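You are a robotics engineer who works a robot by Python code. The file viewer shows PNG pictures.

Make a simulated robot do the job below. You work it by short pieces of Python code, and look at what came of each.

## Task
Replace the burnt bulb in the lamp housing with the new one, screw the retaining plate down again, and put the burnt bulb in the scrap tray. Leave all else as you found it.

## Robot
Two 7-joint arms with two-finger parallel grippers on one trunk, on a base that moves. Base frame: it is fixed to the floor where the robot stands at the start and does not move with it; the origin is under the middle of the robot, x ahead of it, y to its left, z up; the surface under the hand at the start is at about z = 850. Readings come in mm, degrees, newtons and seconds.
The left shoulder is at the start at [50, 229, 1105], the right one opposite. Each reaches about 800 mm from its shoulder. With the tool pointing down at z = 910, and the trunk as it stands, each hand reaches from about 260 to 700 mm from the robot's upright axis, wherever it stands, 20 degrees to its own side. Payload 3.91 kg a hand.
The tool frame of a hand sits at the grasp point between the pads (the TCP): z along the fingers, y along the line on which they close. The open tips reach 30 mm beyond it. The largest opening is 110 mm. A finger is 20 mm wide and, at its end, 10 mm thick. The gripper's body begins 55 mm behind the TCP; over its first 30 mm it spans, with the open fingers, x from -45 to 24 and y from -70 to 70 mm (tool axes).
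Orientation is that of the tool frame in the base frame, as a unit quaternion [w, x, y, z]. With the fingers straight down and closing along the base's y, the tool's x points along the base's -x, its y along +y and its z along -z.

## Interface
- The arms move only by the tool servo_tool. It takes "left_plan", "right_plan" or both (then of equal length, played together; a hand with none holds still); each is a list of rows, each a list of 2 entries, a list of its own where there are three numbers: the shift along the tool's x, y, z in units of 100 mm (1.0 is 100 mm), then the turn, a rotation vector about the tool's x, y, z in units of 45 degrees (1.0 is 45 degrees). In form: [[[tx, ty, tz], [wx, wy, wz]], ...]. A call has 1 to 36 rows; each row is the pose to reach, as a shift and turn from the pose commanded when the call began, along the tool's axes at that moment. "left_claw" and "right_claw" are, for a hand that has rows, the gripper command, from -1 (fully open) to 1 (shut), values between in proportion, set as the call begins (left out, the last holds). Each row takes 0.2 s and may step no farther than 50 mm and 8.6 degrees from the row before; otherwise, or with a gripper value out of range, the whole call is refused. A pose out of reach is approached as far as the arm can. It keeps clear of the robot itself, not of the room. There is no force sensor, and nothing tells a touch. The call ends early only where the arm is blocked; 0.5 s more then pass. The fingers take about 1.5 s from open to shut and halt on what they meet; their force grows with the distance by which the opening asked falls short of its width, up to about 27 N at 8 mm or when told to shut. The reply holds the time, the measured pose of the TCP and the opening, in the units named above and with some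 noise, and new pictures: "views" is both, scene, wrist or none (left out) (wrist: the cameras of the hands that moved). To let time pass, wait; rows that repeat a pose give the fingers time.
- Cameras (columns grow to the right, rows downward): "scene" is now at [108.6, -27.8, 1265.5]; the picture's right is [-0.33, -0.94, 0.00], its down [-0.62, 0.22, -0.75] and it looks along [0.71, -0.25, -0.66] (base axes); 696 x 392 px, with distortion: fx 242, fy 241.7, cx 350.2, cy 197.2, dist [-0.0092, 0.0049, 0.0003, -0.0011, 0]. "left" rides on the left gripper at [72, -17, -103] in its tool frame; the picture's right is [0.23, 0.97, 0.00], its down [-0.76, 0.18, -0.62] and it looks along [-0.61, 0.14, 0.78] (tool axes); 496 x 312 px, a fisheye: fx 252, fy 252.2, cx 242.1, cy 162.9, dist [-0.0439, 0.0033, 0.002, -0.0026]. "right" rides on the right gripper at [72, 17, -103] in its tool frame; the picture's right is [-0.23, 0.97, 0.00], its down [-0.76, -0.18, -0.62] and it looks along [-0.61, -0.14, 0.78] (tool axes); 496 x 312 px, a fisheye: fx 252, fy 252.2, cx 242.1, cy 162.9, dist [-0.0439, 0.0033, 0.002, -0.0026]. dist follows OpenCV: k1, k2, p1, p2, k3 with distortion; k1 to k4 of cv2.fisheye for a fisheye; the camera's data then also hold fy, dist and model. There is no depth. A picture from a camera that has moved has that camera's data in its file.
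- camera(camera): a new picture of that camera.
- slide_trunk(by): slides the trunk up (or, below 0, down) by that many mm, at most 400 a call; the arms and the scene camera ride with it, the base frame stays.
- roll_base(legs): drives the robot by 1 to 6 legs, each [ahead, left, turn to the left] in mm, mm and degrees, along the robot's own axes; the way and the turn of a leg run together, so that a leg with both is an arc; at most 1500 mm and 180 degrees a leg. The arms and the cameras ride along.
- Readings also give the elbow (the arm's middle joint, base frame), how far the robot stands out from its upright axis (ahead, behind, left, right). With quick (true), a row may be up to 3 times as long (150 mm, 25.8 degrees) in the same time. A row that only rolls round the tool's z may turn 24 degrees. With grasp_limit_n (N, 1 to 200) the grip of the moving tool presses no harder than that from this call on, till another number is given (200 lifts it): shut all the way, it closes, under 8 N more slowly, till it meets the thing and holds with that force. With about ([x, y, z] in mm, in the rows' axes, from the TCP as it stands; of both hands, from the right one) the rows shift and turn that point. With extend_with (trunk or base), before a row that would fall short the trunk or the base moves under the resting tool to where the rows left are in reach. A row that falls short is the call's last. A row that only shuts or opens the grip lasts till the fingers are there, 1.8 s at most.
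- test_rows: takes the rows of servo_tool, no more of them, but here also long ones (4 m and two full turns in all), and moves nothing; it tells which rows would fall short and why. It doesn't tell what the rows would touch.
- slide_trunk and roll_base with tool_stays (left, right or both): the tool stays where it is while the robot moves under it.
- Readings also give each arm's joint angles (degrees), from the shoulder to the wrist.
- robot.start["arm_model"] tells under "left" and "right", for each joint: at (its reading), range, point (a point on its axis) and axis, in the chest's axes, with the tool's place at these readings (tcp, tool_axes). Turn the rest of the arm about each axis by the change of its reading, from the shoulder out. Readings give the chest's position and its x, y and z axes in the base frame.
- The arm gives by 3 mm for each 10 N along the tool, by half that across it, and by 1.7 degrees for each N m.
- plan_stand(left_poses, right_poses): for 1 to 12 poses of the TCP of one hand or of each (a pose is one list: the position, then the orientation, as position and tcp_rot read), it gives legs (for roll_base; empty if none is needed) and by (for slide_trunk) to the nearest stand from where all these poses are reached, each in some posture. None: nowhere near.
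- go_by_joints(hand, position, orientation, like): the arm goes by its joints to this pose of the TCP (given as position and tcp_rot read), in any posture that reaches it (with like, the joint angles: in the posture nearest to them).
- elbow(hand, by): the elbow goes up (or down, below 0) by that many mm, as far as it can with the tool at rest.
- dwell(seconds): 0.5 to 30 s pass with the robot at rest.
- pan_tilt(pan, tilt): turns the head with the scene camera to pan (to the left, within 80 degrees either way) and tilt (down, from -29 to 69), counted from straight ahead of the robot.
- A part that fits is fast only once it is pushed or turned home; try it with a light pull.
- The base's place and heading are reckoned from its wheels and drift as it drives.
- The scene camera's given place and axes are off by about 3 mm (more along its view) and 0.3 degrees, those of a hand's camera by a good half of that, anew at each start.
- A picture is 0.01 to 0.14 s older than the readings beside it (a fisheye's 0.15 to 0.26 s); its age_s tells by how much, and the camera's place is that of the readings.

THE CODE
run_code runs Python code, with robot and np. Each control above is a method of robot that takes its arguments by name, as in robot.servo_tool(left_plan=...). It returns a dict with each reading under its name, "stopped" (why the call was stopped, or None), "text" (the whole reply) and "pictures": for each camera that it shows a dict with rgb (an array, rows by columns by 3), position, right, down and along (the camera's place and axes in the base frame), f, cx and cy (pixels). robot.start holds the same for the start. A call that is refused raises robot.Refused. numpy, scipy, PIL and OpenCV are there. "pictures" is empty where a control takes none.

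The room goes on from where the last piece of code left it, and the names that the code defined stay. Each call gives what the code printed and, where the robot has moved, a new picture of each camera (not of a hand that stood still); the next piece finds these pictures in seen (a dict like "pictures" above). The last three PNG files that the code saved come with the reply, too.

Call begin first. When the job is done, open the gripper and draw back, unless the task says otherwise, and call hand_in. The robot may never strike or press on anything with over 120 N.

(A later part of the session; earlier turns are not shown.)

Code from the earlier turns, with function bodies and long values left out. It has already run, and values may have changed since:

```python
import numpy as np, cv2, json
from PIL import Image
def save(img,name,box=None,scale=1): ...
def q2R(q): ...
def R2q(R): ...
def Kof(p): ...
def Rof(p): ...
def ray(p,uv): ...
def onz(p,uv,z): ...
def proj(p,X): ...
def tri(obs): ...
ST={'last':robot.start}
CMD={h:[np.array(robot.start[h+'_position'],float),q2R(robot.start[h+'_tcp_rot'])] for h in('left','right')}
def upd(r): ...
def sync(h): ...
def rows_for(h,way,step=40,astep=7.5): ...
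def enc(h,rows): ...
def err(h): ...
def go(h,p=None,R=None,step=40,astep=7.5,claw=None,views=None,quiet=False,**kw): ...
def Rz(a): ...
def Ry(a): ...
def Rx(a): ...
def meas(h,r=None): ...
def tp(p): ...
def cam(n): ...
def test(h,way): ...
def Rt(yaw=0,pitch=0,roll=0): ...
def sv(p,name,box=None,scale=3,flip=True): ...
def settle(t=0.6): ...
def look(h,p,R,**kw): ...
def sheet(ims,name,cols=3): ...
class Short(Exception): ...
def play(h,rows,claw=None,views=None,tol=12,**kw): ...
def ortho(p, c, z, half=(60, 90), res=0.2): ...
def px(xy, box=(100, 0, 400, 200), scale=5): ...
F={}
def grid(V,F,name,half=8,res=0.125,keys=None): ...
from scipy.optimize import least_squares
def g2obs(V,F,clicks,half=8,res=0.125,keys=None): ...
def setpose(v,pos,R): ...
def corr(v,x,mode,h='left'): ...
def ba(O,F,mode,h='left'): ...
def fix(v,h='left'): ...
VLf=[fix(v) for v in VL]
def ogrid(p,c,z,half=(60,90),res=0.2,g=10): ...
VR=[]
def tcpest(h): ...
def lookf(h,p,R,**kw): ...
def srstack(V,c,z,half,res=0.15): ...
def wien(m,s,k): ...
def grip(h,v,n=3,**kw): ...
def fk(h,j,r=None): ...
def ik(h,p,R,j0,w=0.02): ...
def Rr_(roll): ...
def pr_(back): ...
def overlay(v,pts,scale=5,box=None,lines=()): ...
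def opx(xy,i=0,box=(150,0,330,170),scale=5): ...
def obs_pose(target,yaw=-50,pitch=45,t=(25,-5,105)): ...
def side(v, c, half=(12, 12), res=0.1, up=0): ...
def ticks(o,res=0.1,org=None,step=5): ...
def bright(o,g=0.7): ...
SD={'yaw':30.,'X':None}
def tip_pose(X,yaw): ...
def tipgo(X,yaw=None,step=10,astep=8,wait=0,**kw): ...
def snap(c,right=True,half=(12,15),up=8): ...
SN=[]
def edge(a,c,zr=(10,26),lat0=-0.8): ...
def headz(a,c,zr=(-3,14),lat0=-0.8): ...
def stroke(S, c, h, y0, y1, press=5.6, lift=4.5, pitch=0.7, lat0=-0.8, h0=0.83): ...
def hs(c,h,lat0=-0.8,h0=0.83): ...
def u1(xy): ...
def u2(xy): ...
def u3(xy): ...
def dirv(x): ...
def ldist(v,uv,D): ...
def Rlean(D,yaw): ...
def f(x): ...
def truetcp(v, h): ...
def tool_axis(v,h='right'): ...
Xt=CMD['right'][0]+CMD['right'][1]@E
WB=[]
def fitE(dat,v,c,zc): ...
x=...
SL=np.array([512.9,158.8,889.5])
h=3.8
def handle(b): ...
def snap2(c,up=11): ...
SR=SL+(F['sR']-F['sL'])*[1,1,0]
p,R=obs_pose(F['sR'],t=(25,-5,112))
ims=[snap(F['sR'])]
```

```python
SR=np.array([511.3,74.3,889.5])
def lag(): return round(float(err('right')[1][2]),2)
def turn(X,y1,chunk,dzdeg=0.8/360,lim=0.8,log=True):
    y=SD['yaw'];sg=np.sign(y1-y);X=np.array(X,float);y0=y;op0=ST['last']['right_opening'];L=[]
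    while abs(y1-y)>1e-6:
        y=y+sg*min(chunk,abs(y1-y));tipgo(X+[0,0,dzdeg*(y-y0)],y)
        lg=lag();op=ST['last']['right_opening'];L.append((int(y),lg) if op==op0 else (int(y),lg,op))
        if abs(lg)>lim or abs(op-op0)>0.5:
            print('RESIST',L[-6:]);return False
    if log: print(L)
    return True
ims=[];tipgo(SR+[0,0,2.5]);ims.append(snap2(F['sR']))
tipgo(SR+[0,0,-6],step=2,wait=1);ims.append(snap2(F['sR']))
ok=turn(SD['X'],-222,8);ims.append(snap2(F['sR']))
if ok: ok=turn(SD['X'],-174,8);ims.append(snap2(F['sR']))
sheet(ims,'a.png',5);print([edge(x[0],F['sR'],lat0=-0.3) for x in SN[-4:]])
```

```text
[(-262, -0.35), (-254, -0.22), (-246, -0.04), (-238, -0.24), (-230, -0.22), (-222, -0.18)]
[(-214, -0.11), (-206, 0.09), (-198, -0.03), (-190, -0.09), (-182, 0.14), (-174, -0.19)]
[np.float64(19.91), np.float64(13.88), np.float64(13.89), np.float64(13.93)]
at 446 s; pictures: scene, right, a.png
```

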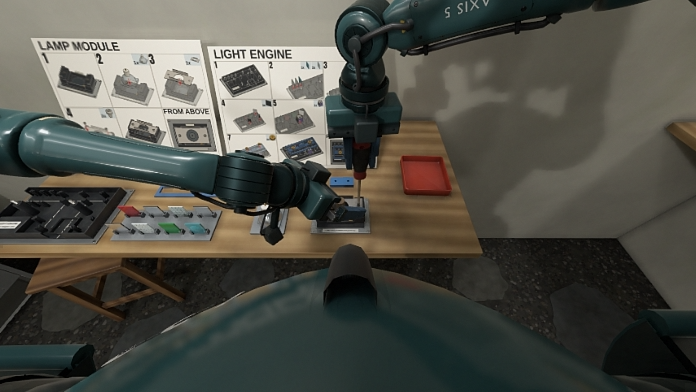

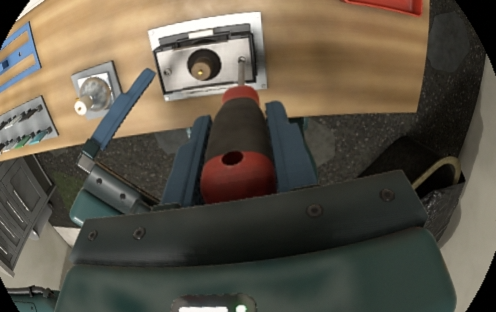

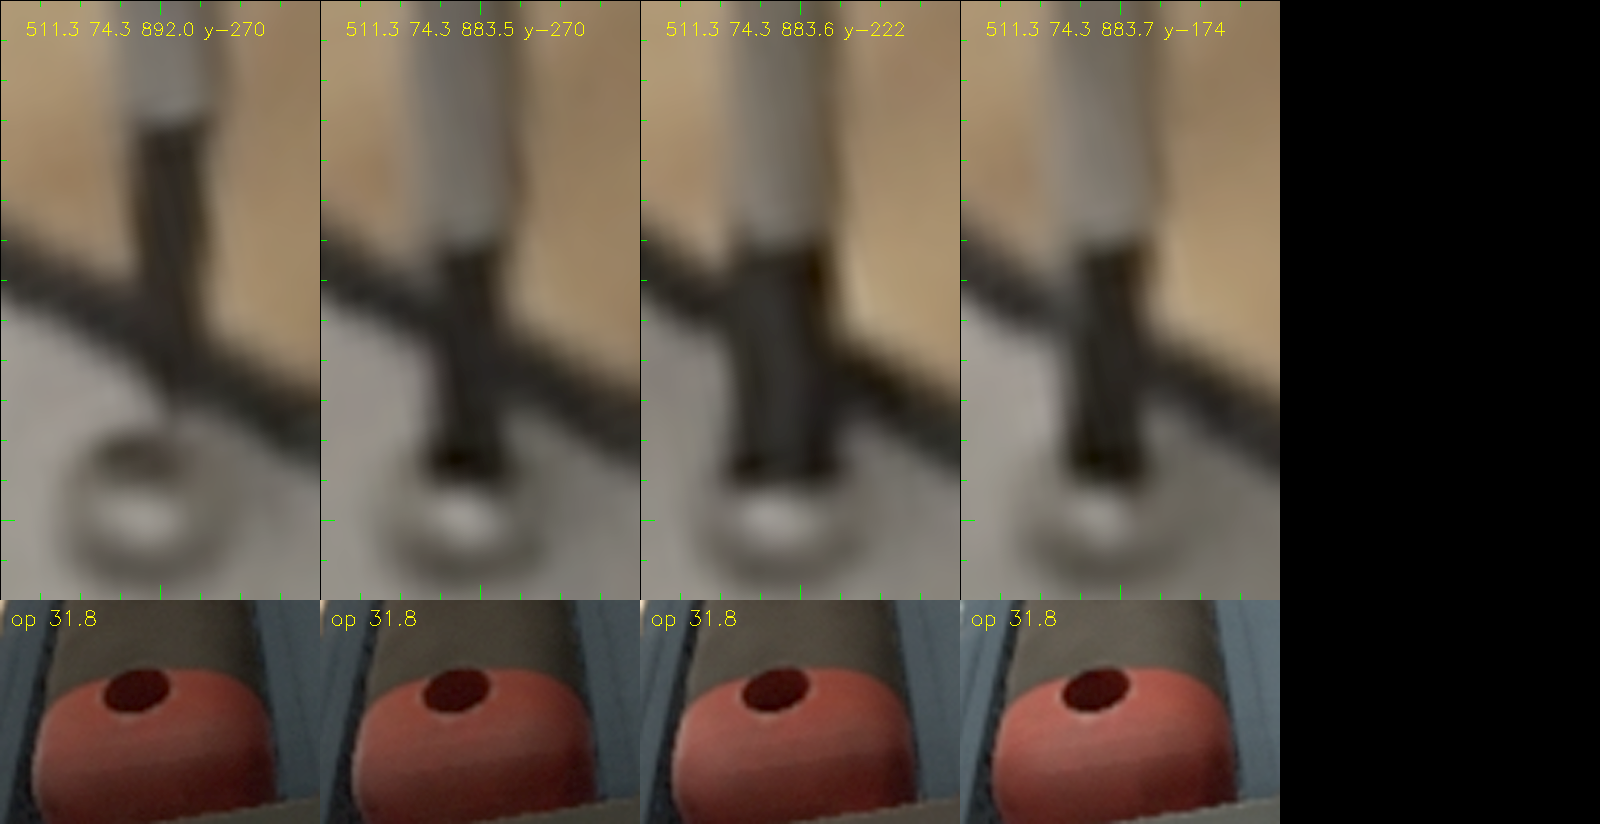

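```python
ok=turn(SD['X'],45,24,log=False);tot=315;ims=[]
def edg(c,h,lat0=-0.3): settle(0.5);return float(edge(fix(cam('left')),c,(9+h,21+h),lat0))
print(edg(F['sR'],0))
def reseat(S,h,y0,press=5.6,lift=4.5):
    tipgo([SD['X'][0],SD['X'][1],S[2]+h+lift],step=3);tipgo(S+[0,0,h+lift],y0);tipgo(S+[0,0,h-press],step=2.5,wait=1)
for i in range(4):
    if not ok: break
    h=tot*0.8/360;reseat(SR,h,-229);e0=edg(F['sR'],h)
    ok=turn(SD['X'],45,24,log=False);tot+=270;ims.append(snap2(F['sR']));print(tot,e0,edg(F['sR'],h),ST['last']['right_opening'])
sheet(ims,'a.png',5)
```

```text
14.57
585 14.24 15.18 31.6
855 14.95 15.8 31.6
1125 15.65 16.43 31.5
1395 16.3 17.11 31.5
at 551 s; pictures: scene, right, a.png
```

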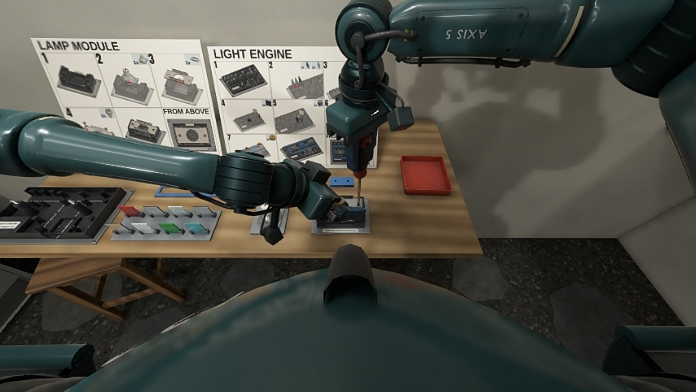

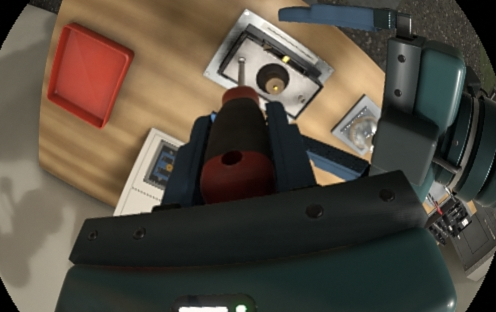

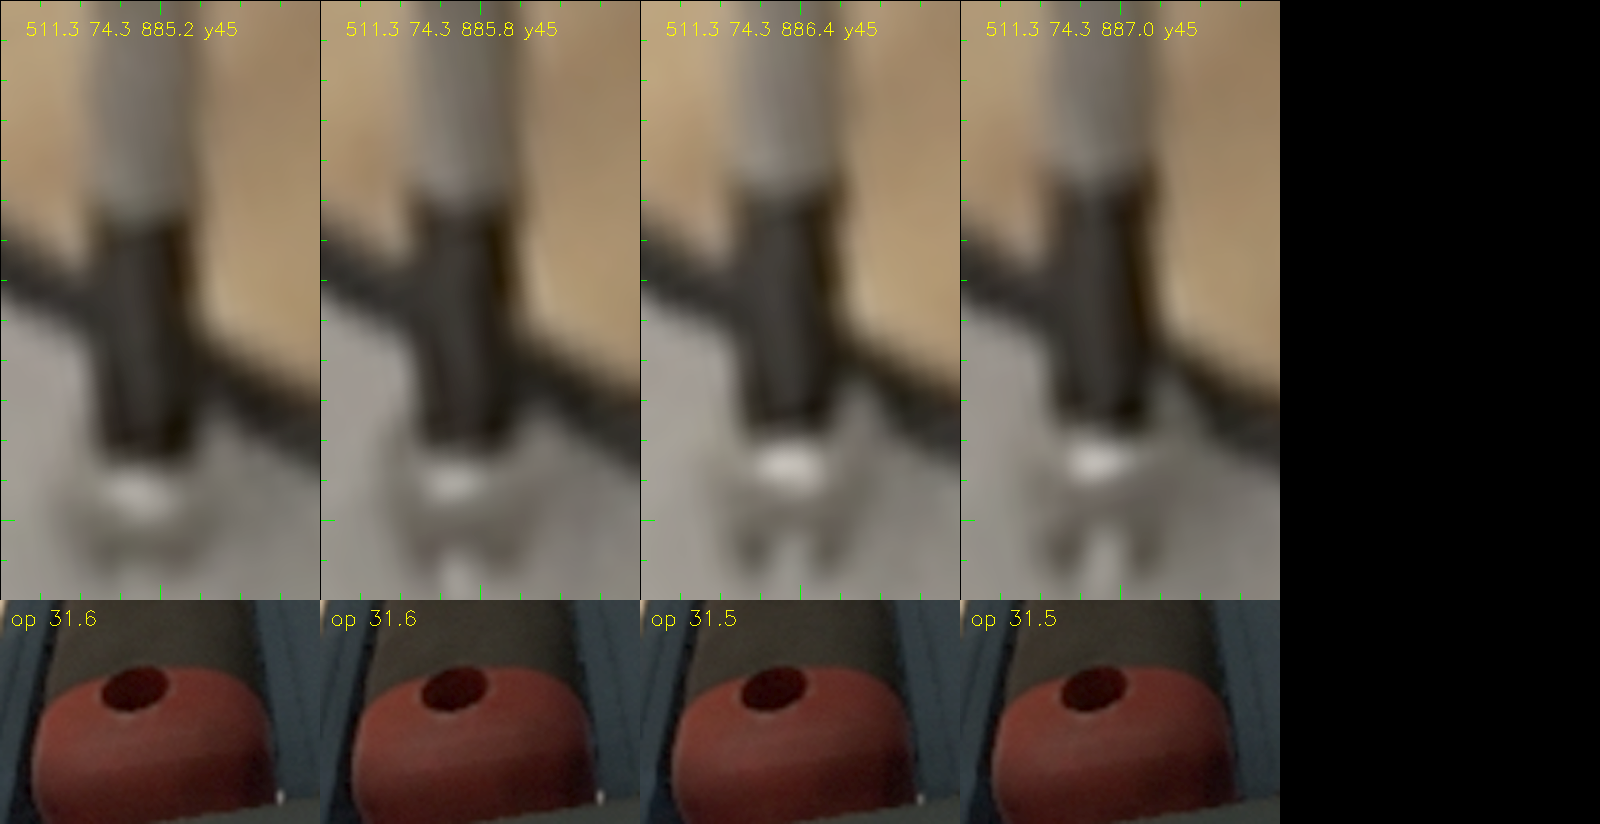

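```python
ims=[]
for i in range(2):
    h=tot*0.8/360;reseat(SR,h,-229);e0=edg(F['sR'],h)
    ok=turn(SD['X'],45,8 if i==0 else 6,lim=0.6);tot+=SD['yaw']+225;ims.append(snap2(F['sR']));print(tot,e0,edg(F['sR'],h),ST['last']['right_opening'],lag())
    if not ok: break
sheet(ims,'a.png',2)
```

```text
[(-221, -0.35), (-213, 0.17), (-205, 0.12), (-197, 0.2), (-189, 0.08), (-181, 0.08), (-173, 0.07), (-165, 0.01), (-157, 0.26), (-149, 0.07), (-141, -0.07), (-133, 0.33), (-125, -0.05), (-117, 0.22), (-109, -0.03), (-101, 0.32), (-93, -0.17), (-85, 0.29), (-77, 0.27), (-69, 0.21), (-61, -0.0), (-53, 0.23), (-45, -0.26), (-37, 0.07), (-29, 0.11), (-21, -0.07), (-13, 0.16), (-5, 0.11), (3, -0.09), (11, 0.22), (19, 0.02), (27, 0.17), (35, -0.01), (43, 0.24), (45, -0.36)]
1665 18.33 17.56 31.5 -0.23
[(-223, -0.04), (-217, 0.17), (-211, 0.22), (-205, 0.01), (-199, -0.12), (-193, -0.06), (-187, -0.26), (-181, -0.03), (-175, -0.0), (-169, -0.12), (-163, 0.08), (-157, -0.08), (-151, 0.0), (-145, -0.01), (-139, -0.32), (-133, -0.0), (-127, 0.28), (-121, 0.19), (-115, -0.04), (-109, 0.07), (-103, 0.02), (-97, -0.18), (-91, 0.05), (-85, 0.13), (-79, -0.01), (-73, -0.0), (-67, -0.01), (-61, -0.32), (-55, 0.1), (-49, -0.08), (-43, 0.15), (-37, 0.01), (-31, -0.04), (-25, 0.22), (-19, 0.14), (-13, 0.05), (-7, -0.14), (-1, 0.31), (5, -0.11), (11, 0.11), (17, -0.15), (23, 0.26), (29, 0.0), (35, 0.1), (41, -0.09), (45, 0.11)]
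1935 18.97 17.8 31.5 -0.0
at 623 s; pictures: scene, a.png
```

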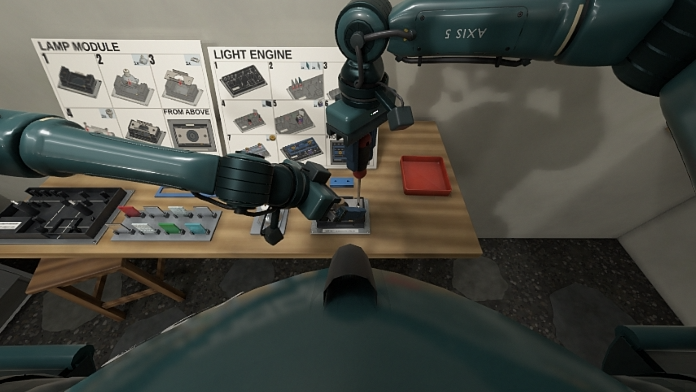

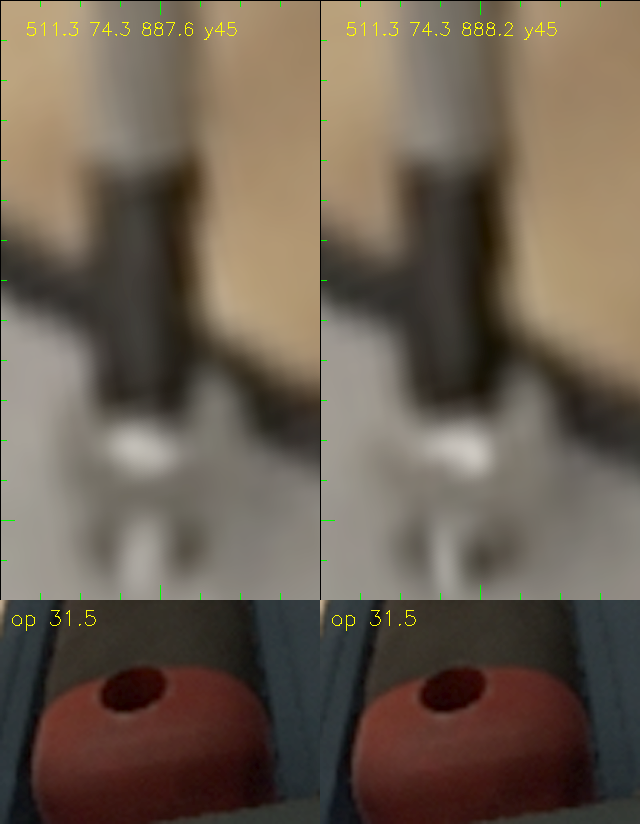

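```python
ims=[];X=SD['X'].copy()
for z in(891,893,896,900,906):
    tipgo([X[0],X[1],z],step=1.5);ims.append(snap2(F['sR']))
sheet(ims,'a.png',5)
```

```text
at 629 s; pictures: scene, right, a.png
```

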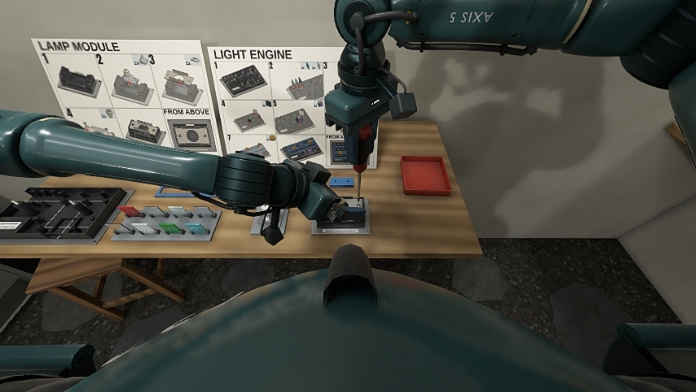

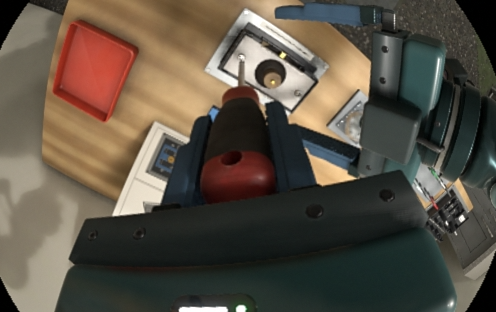

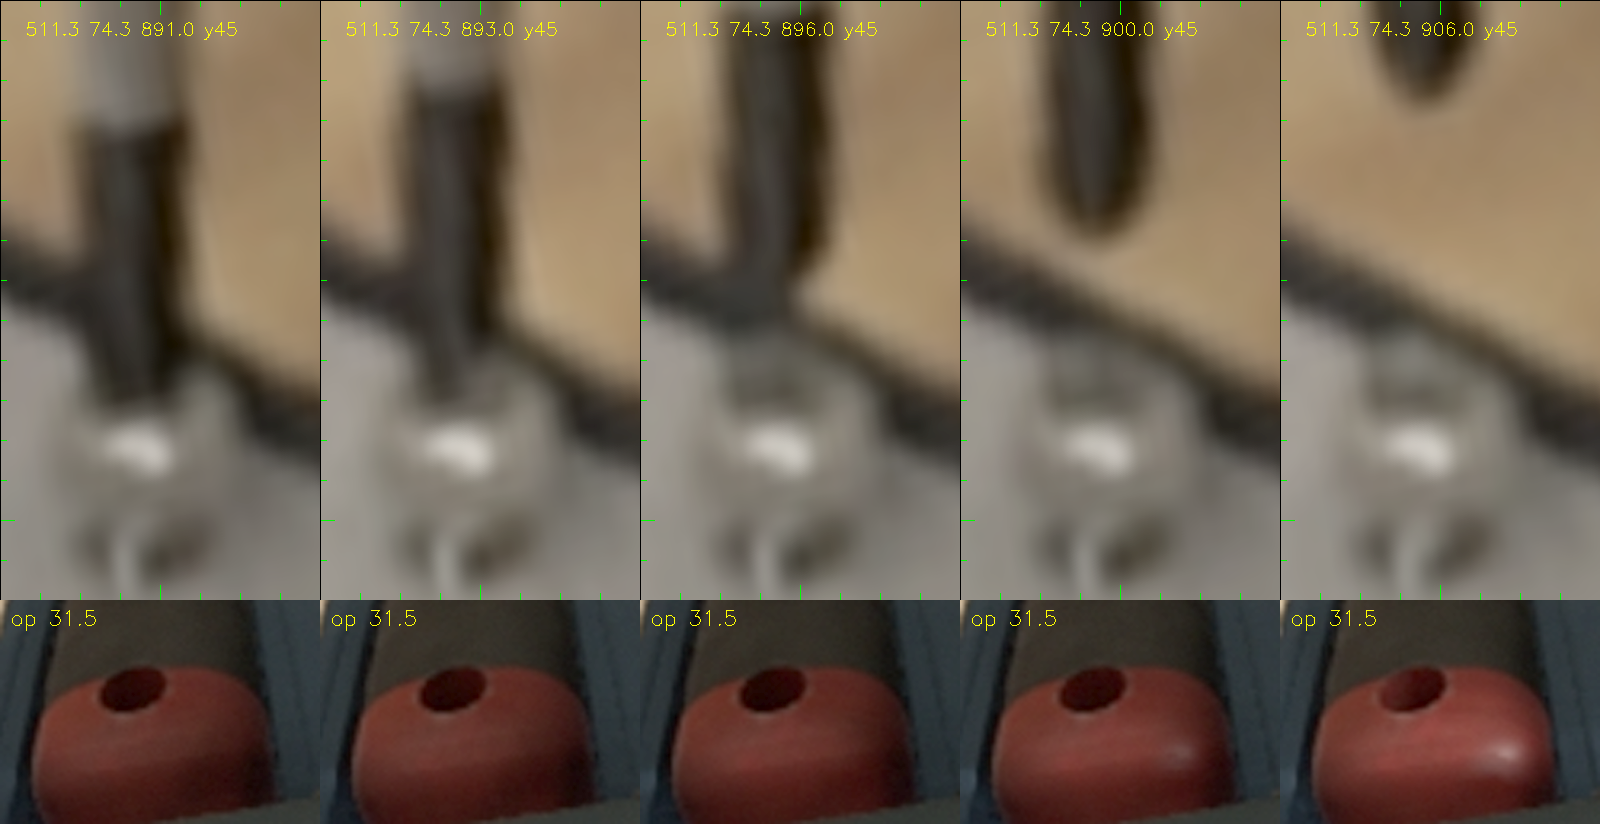

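```python
h=3.9;ims=[]
tipgo(SR+[0,0,h+3],-229);ims.append(snap2(F['sR']))
tipgo(SR+[0,0,h-5.6],step=2,wait=1);ims.append(snap2(F['sR']));print(edg(F['sR'],h))
for y in range(-199,46,30):
    ok=turn(SD['X'],y,6,dzdeg=0,lim=0.6,log=False);print(SD['yaw'],edg(F['sR'],h),headz(fix(cam('left')),F['sR'],(1.5,7)),lag(),ST['last']['right_opening'])
    if not ok: break
ims.append(snap2(F['sR']));sheet(ims,'a.png',3)
```

```text
17.66
-199 17.48 (3.39, -0.69) 0.14 31.5
-169 17.55 (3.62, -0.86) -0.0 31.5
-139 17.69 (3.65, -0.62) 0.02 31.5
-109 17.73 (3.62, -0.43) -0.03 31.5
-79 17.96 (3.68, 0.01) 0.07 31.5
-49 17.95 (3.72, -0.18) 0.02 31.5
-19 17.84 (3.63, -0.09) 0.14 31.5
11 17.92 (5.87, -5.36) 0.11 31.5
41 18.44 (4.18, -1.05) -0.09 31.5
at 672 s; pictures: scene, right, a.png
```

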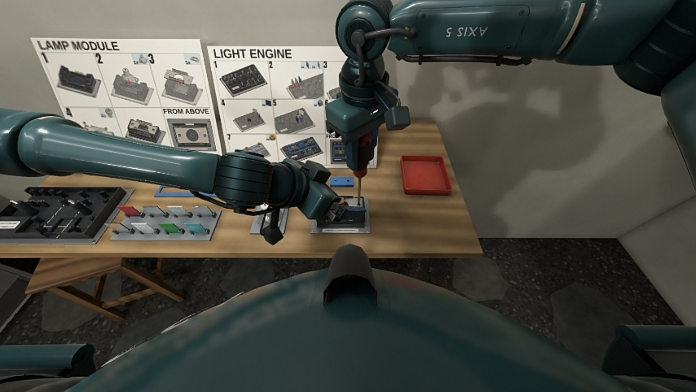

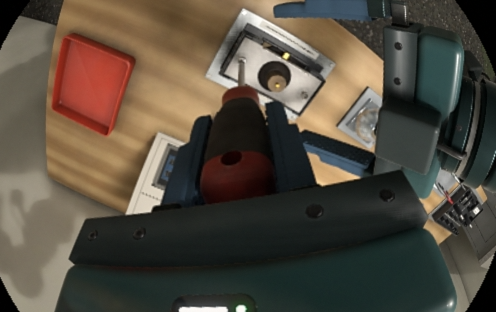

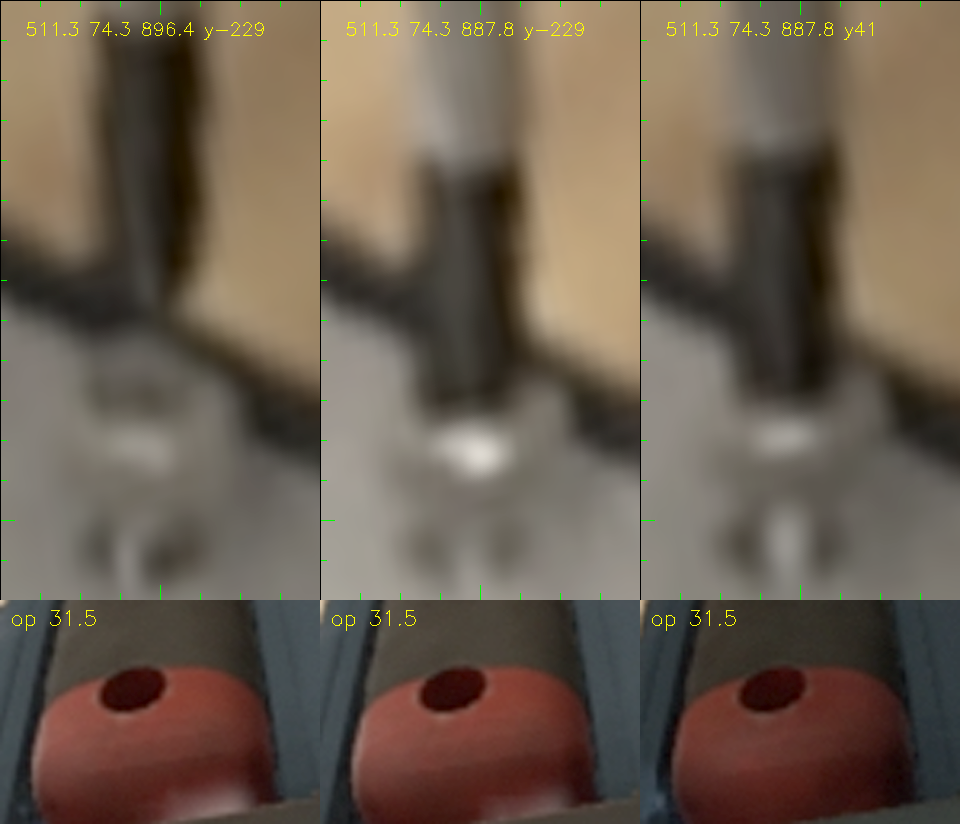

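```python
def liftcheck(c,S,h):
    tipgo([SD['X'][0],SD['X'][1],S[2]+h+4.5],step=2);return snap2(c,up=13)
h=4.5;ims=[]
for i in range(2):
    ims.append(liftcheck(F['sR'],SR,h))
    y0=SD['yaw']-274
    tipgo(SR+[0,0,h+4.5],y0);tipgo(SR+[0,0,h-5.8],step=2,wait=1);e=[edg(F['sR'],h)]
    for y in(y0+94,y0+184,y0+274):
        ok=turn(SD['X'],y,8,lim=0.6,log=False);e.append(edg(F['sR'],h))
        if not ok: break
    print(e,ST['last']['right_opening']);ims.append(snap2(F['sR'],up=13))
    dh=e[-1]-13.95-h;h+=dh
    if not ok or dh<0.3: break
ims.append(liftcheck(F['sR'],SR,h));sheet(ims,'a.png',5);print(h)
```

```text
[17.85, 17.66, 17.75, 17.78] 31.5
3.830000000000002
at 708 s; pictures: scene, right, a.png
```

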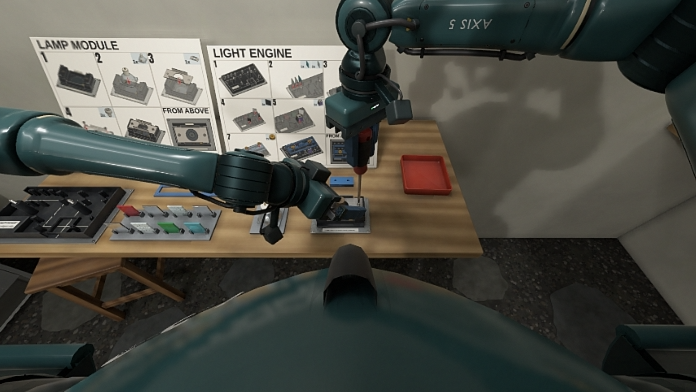

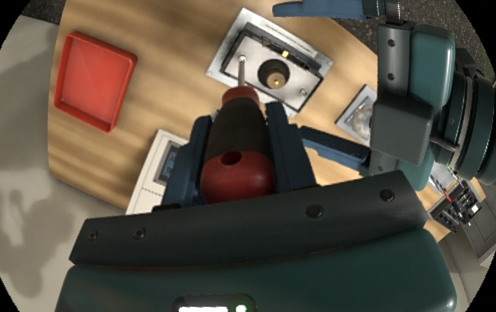

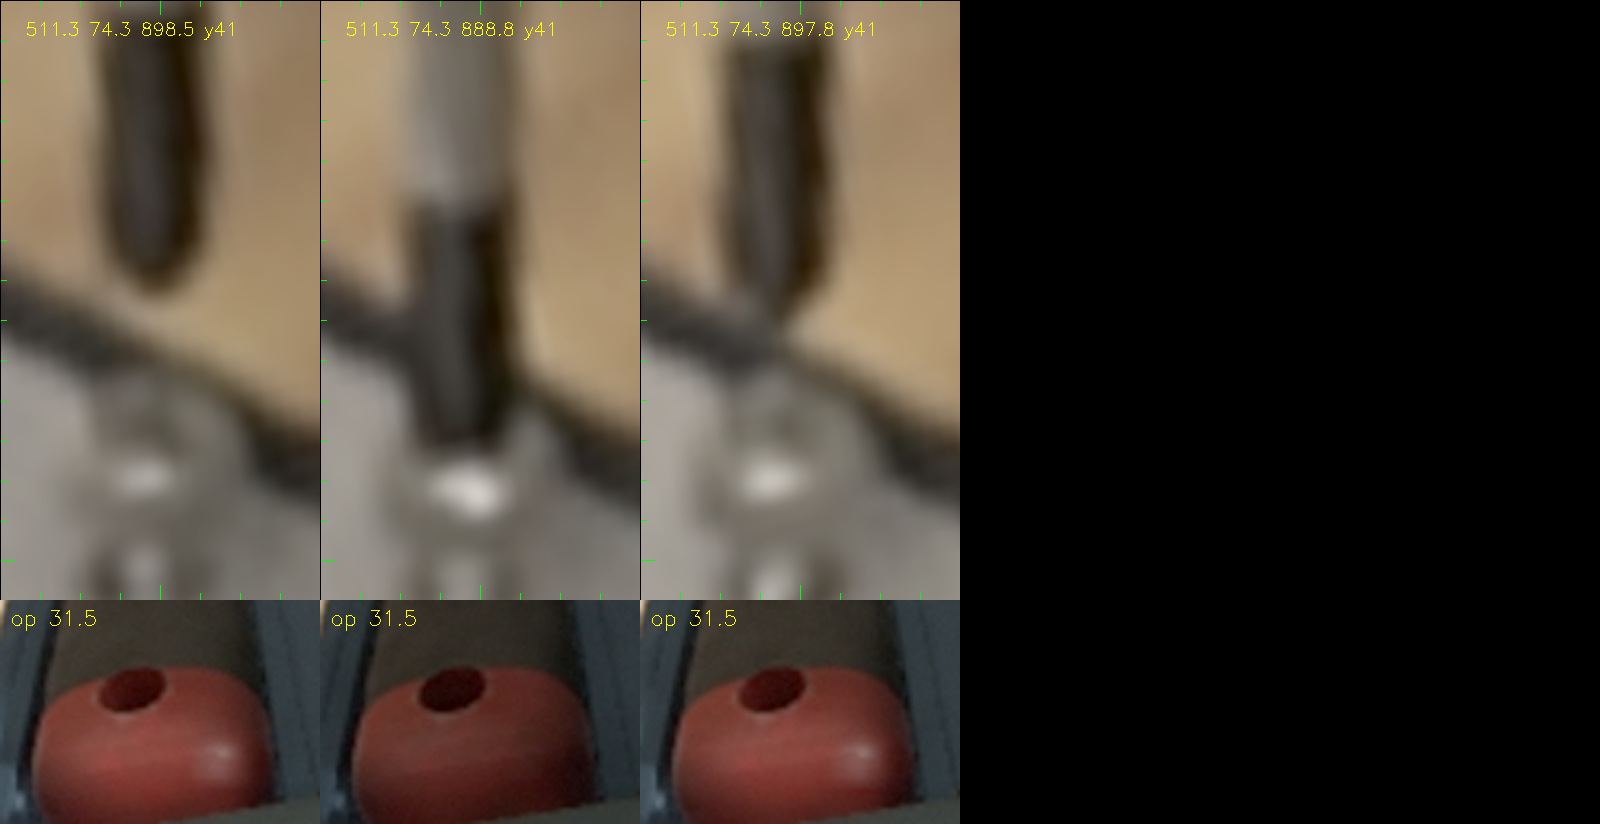

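```python
tipgo([511,74,950],-30,step=15)
tipgo([470,-120,960],-30,step=30)
go('left',[490,160,1000],Rt(-25,20))
go('left',[513,158,960],Rt(0,0),claw=0.6)
C1=lookf('left',[513,158,940],Rt(0,0),step=10)
print(ST['last']['left_opening'])
def tool_pts(v,h,pts):
    p,R=truetcp(v,h);return [p+R@np.array(x,float) for x in pts]
im=overlay(C1,[F['sL']+[0,0,3.8]]+tool_pts(C1,'left',[(0,0,30),(0,0,48.7)]),6,(130,40,350,190));Image.fromarray(im).save('a.png')
```

```text
left at [489.42 161.74 998.8 ] err [-0.58  1.74 -1.2 ] [-0.03 -0.19  0.14] open 109.7 j [102.3, 33.6, -107.6, 122.1, -106.2, 67.0, -111.5]
left at [511.96 158.5  957.8 ] err [-1.04  0.5  -2.2 ] [-0.02  0.11 -0.22] open 22.1 j [95.7, 24.5, -107.1, 100.4, -87.4, 74.6, -104.6]
at [512.28 159.36 938.5 ] err [-0.72  1.36 -1.5 ] [-0.02  0.11 -0.11] [93.5, 24.1, -108.2, 99.4, -89.4, 72.9, -104.7]
22.1
at 716 s; pictures: scene, right, left, a.png
```

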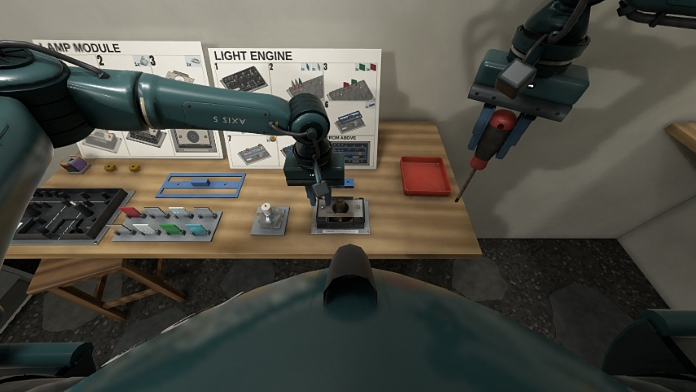

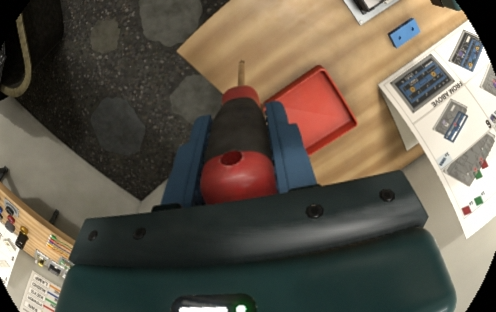

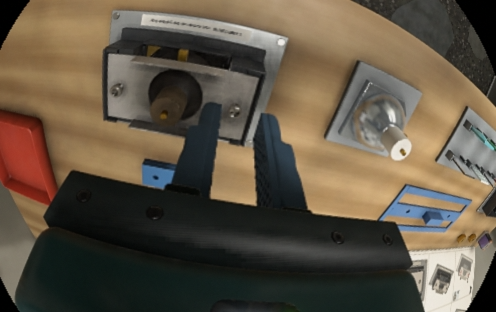

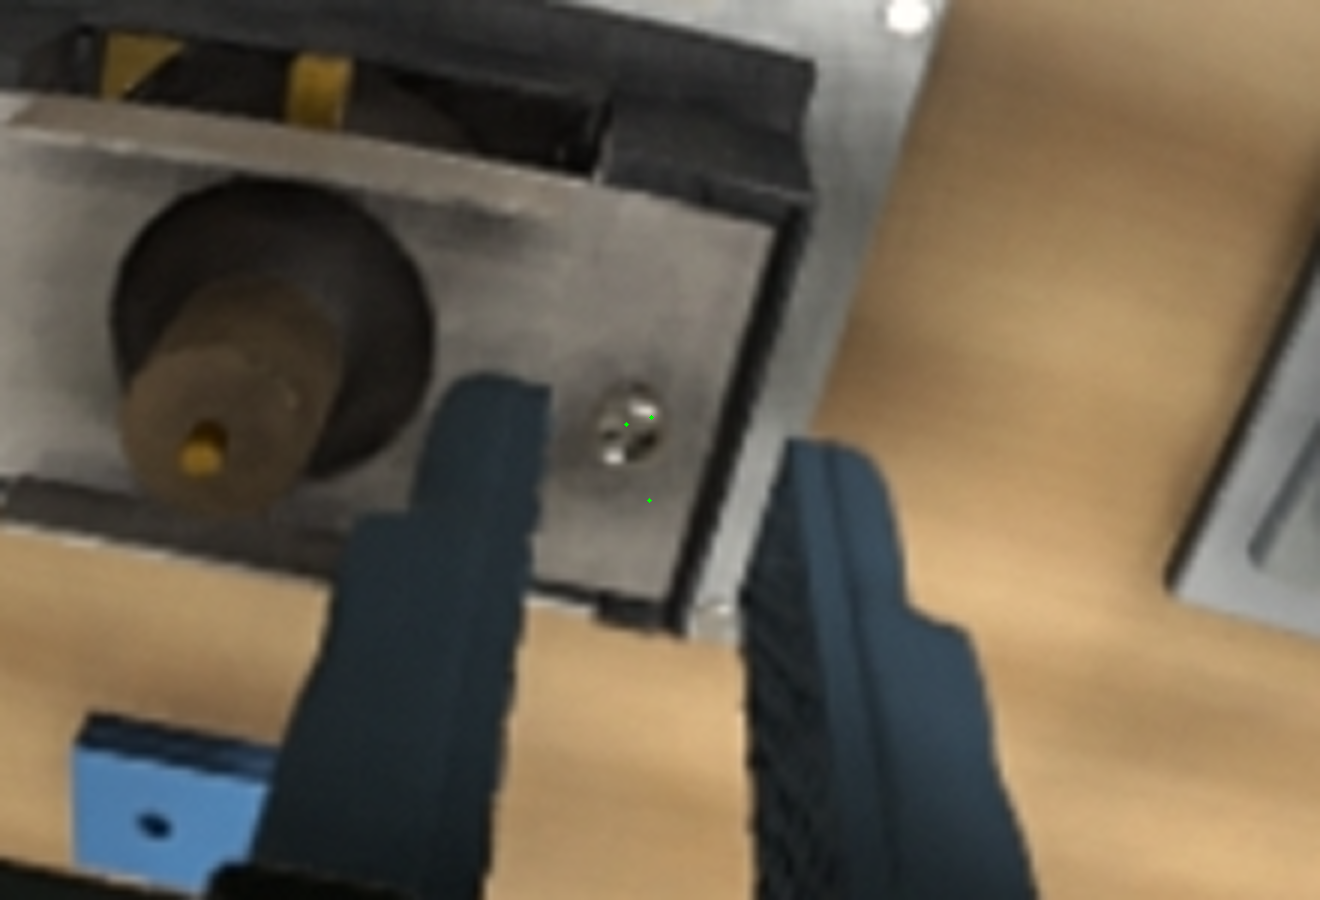

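```python
print([ (proj(C1,X)-[130,40]+0.5)*6-0.5 for X in tool_pts(C1,'left',[(10,-11.05,30),(10,11.05,30),(-10,11.05,30)])])
VRf=[fix(v,'right') for v in VR]
vs=[VLf[0],VLf[1],VLf[4],VLf[6],VLf[8],VRf[0],VRf[2],VRf[5]]
print([v['position'] for v in vs])
sheet([bright(ogrid(v,(513,152),886,(40,24),0.125)) for v in vs],'a.png',4)
```

```text
[array([559.26, 391.36]), array([782.03, 436.79]), array([731.68, 602.1 ])]
[array([ 396.61,  110.3 , 1043.6 ]), array([ 475.86,  109.17, 1074.4 ]), array([ 555.26,   49.29, 1077.62]), array([ 608.72,  139.04, 1078.25]), array([ 530.34,  183.31, 1076.57]), array([ 487.01,   29.59, 1069.07]), array([ 395.09,  130.46, 1045.67]), array([ 550.09,  184.76, 1078.62])]
at 716 s; pictures: a.png
```

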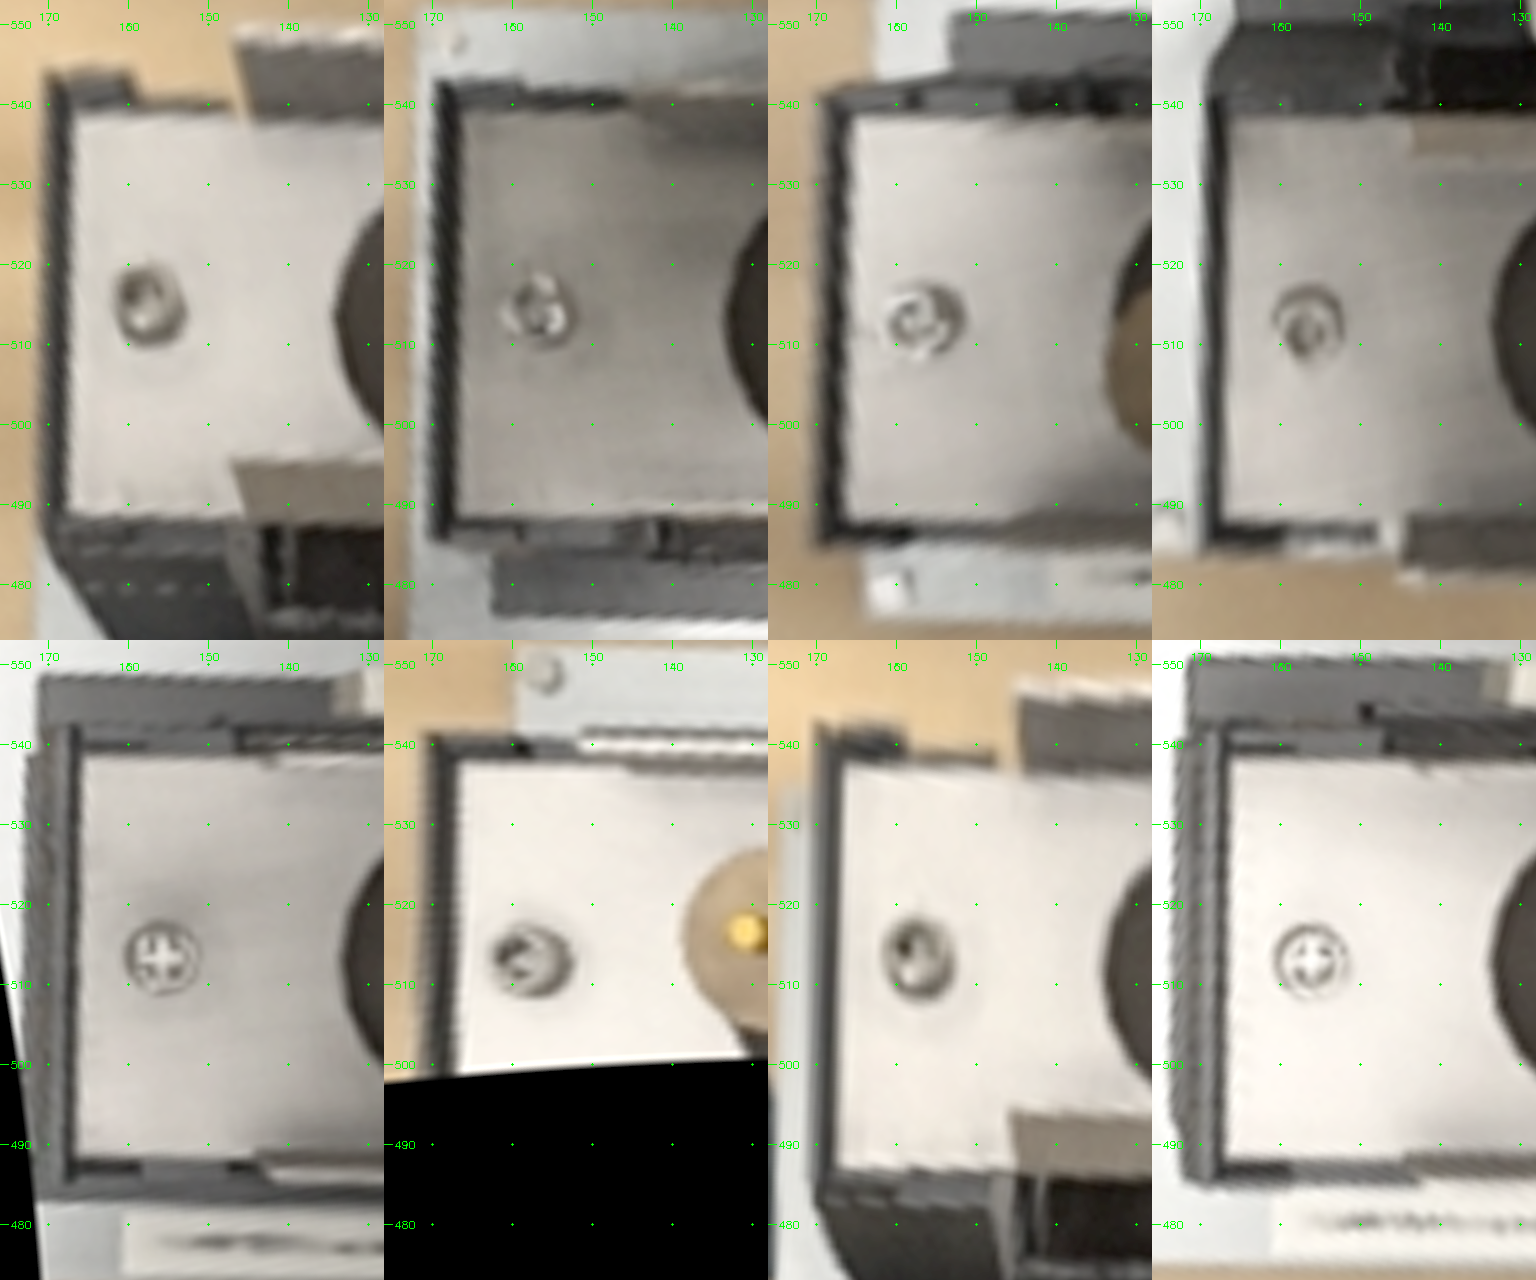

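```python
print(truetcp(C1,'left')[0]-CMD['left'][0])
go('left',[513.7,156.0,930],Rt(0,0),claw=0.7,step=10)
C2=lookf('left',[513.7,156.0,920.5],Rt(0,0),step=4);print(truetcp(C2,'left')[0])
BX=(190,70,290,160)
def inhand(v,extra=(),h='left',box=BX,scale=8):
    return bright(overlay(v,list(extra)+tool_pts(v,h,[(0,0,30),(0,0,27.5)]),scale,box),0.75)
Image.fromarray(inhand(C2)).save('a.png')
```

```text
[-0.27  1.88 -0.47]
left at [513.59 157.29 929.1 ] err [-0.11  1.29 -0.9 ] [0.09 0.13 0.01] open 17.0 j [92.5, 23.5, -108.8, 98.7, -90.3, 72.1, -104.5]
at [515.56 157.7  919.9 ] err [ 1.86  1.7  -0.6 ] [0.11 0.02 0.01] [91.6, 23.1, -109.2, 98.0, -91.1, 71.5, -104.6]
[515.05 157.18 921.05]
at 719 s; pictures: scene, left, a.png
```

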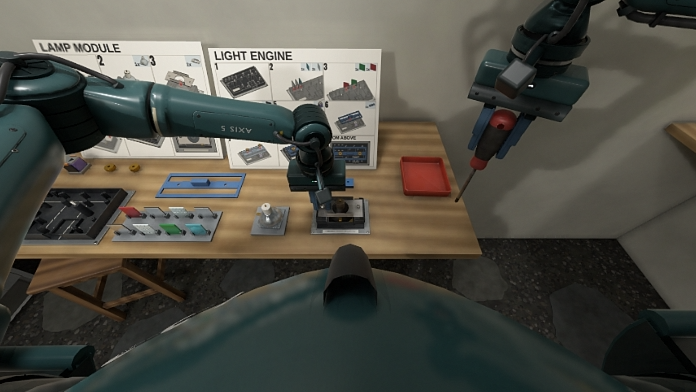

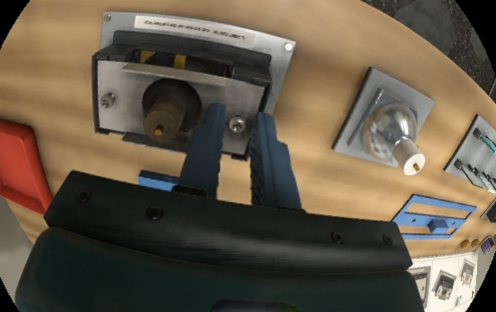

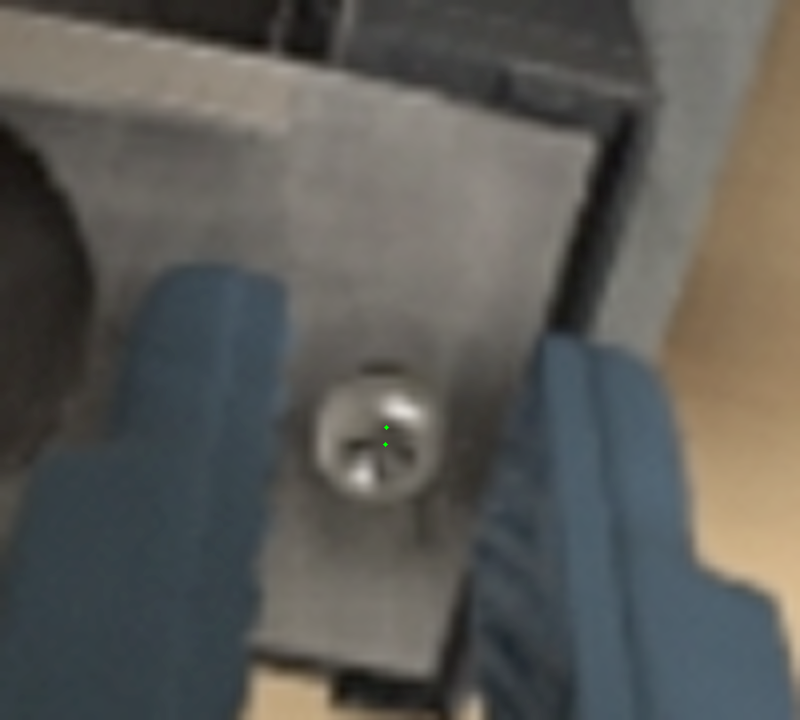

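```python
go('left',[513.5,155.5,918.8],Rt(0,0),step=2)
grip('left',1,6,grasp_limit_n=18);settle();ims=[inhand(fix(cam('left')),scale=5)]
for z in(921,923,925):
    v=lookf('left',[513.5,155.5,z],Rt(0,0),step=1.5);ims.append(inhand(v,scale=5));print(ST['last']['left_opening'],truetcp(v,'left')[0])
sheet(ims,'a.png',4)
```

```text
left at [515.51 157.57 919.9 ] err [2.01 2.07 1.1 ] [ 0.02 -0.11  0.01] open 17.1 j [91.6, 23.1, -109.2, 98.1, -91.3, 71.5, -104.5]
left opening 8.2
at [515.45 157.45 919.9 ] err [ 1.95  1.95 -1.1 ] [ 0.02 -0.11 -0.11] [91.6, 23.2, -109.2, 98.2, -91.3, 71.4, -104.4]
8.2 [514.86 156.83 920.89]
at [515.32 157.5  919.9 ] err [ 1.82  2.   -3.1 ] [-0.11 -0.02  0.01] [91.6, 23.3, -109.2, 98.4, -91.5, 71.3, -104.2]
8.2 [514.73 156.87 920.93]
at [515.45 157.45 920.  ] err [ 1.95  1.95 -5.  ] [0.11 0.02 0.01] [91.6, 23.1, -109.1, 98.2, -91.2, 71.5, -104.3]
8.2 [514.85 156.82 921.04]
at 725 s; pictures: scene, left, a.png
```

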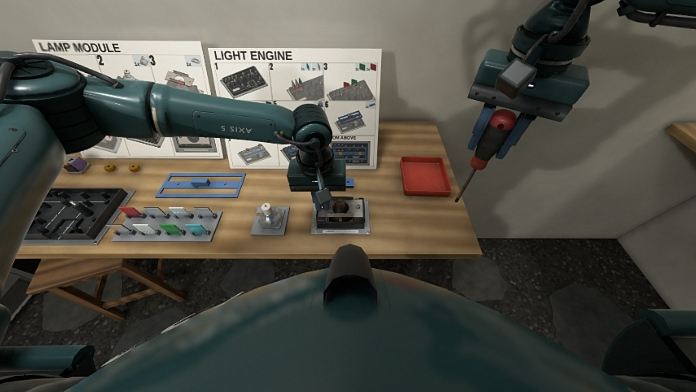

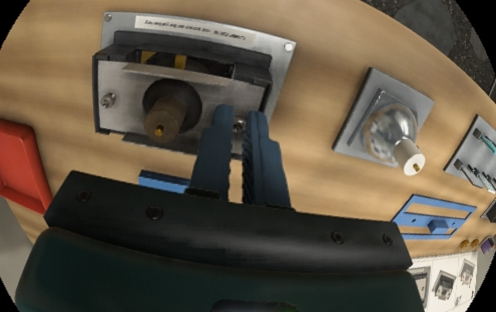

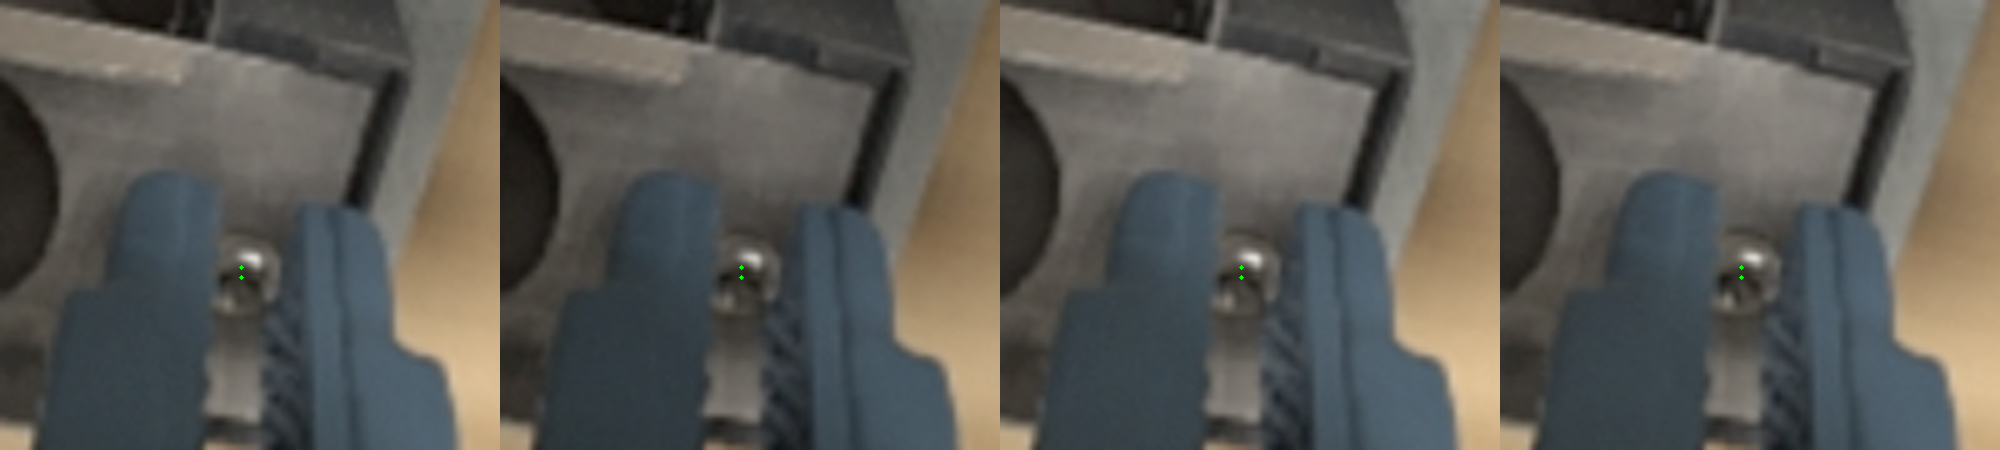

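```python
go('left',[514.2,155.5,921.2],Rt(0,0),step=2)
ims=[inhand(fix(cam('left')),box=(215,100,265,150),scale=6)]
for yaw in(-15,-30,-45,-30,-15,0,15,30,45):
    go('left',None,Rt(yaw),astep=5,quiet=True);settle(0.5);v=fix(cam('left'));ims.append(inhand(v,box=(215,100,265,150),scale=6));print(yaw,err('left'),ST['last']['left_opening'])
sheet(ims,'a.png',5)
```

```text
left at [515.35 157.41 920.  ] err [ 1.15  1.91 -1.2 ] [-0.09 -0.13 -0.11] open 8.2 j [91.5, 23.2, -109.1, 98.2, -91.3, 71.4, -104.4]
-15 (array([ 1.21,  2.04, -1.2 ]), array([ 0.01, -0.11,  0.02])) 8.2
-30 (array([ 1.4 ,  2.11, -1.2 ]), array([-0.09,  0.24, -0.01])) 8.2
-45 (array([ 1.43,  2.01, -1.2 ]), array([0.27, 0.18, 0.05])) 8.2
-30 (array([ 1.34,  1.98, -1.2 ]), array([ 0.11, -0.01, -0.01])) 8.2
-15 (array([ 1.38,  1.89, -1.2 ]), array([0.34, 0.13, 0.12])) 8.2
0 (array([ 1.41,  1.79, -1.2 ]), array([ 0.3 ,  0.29, -0.22])) 8.2
15 (array([-0.53,  1.28, -1.5 ]), array([ 0.07, -0.22, -0.1 ])) 8.2
30 (array([-1.11,  1.39, -1.7 ]), array([-0.01, -0.26, -0.2 ])) 8.2
45 (array([-0.94,  1.24, -1.7 ]), array([ 0.22, -0.13,  0.11])) 8.2
at 739 s; pictures: scene, left, a.png
```

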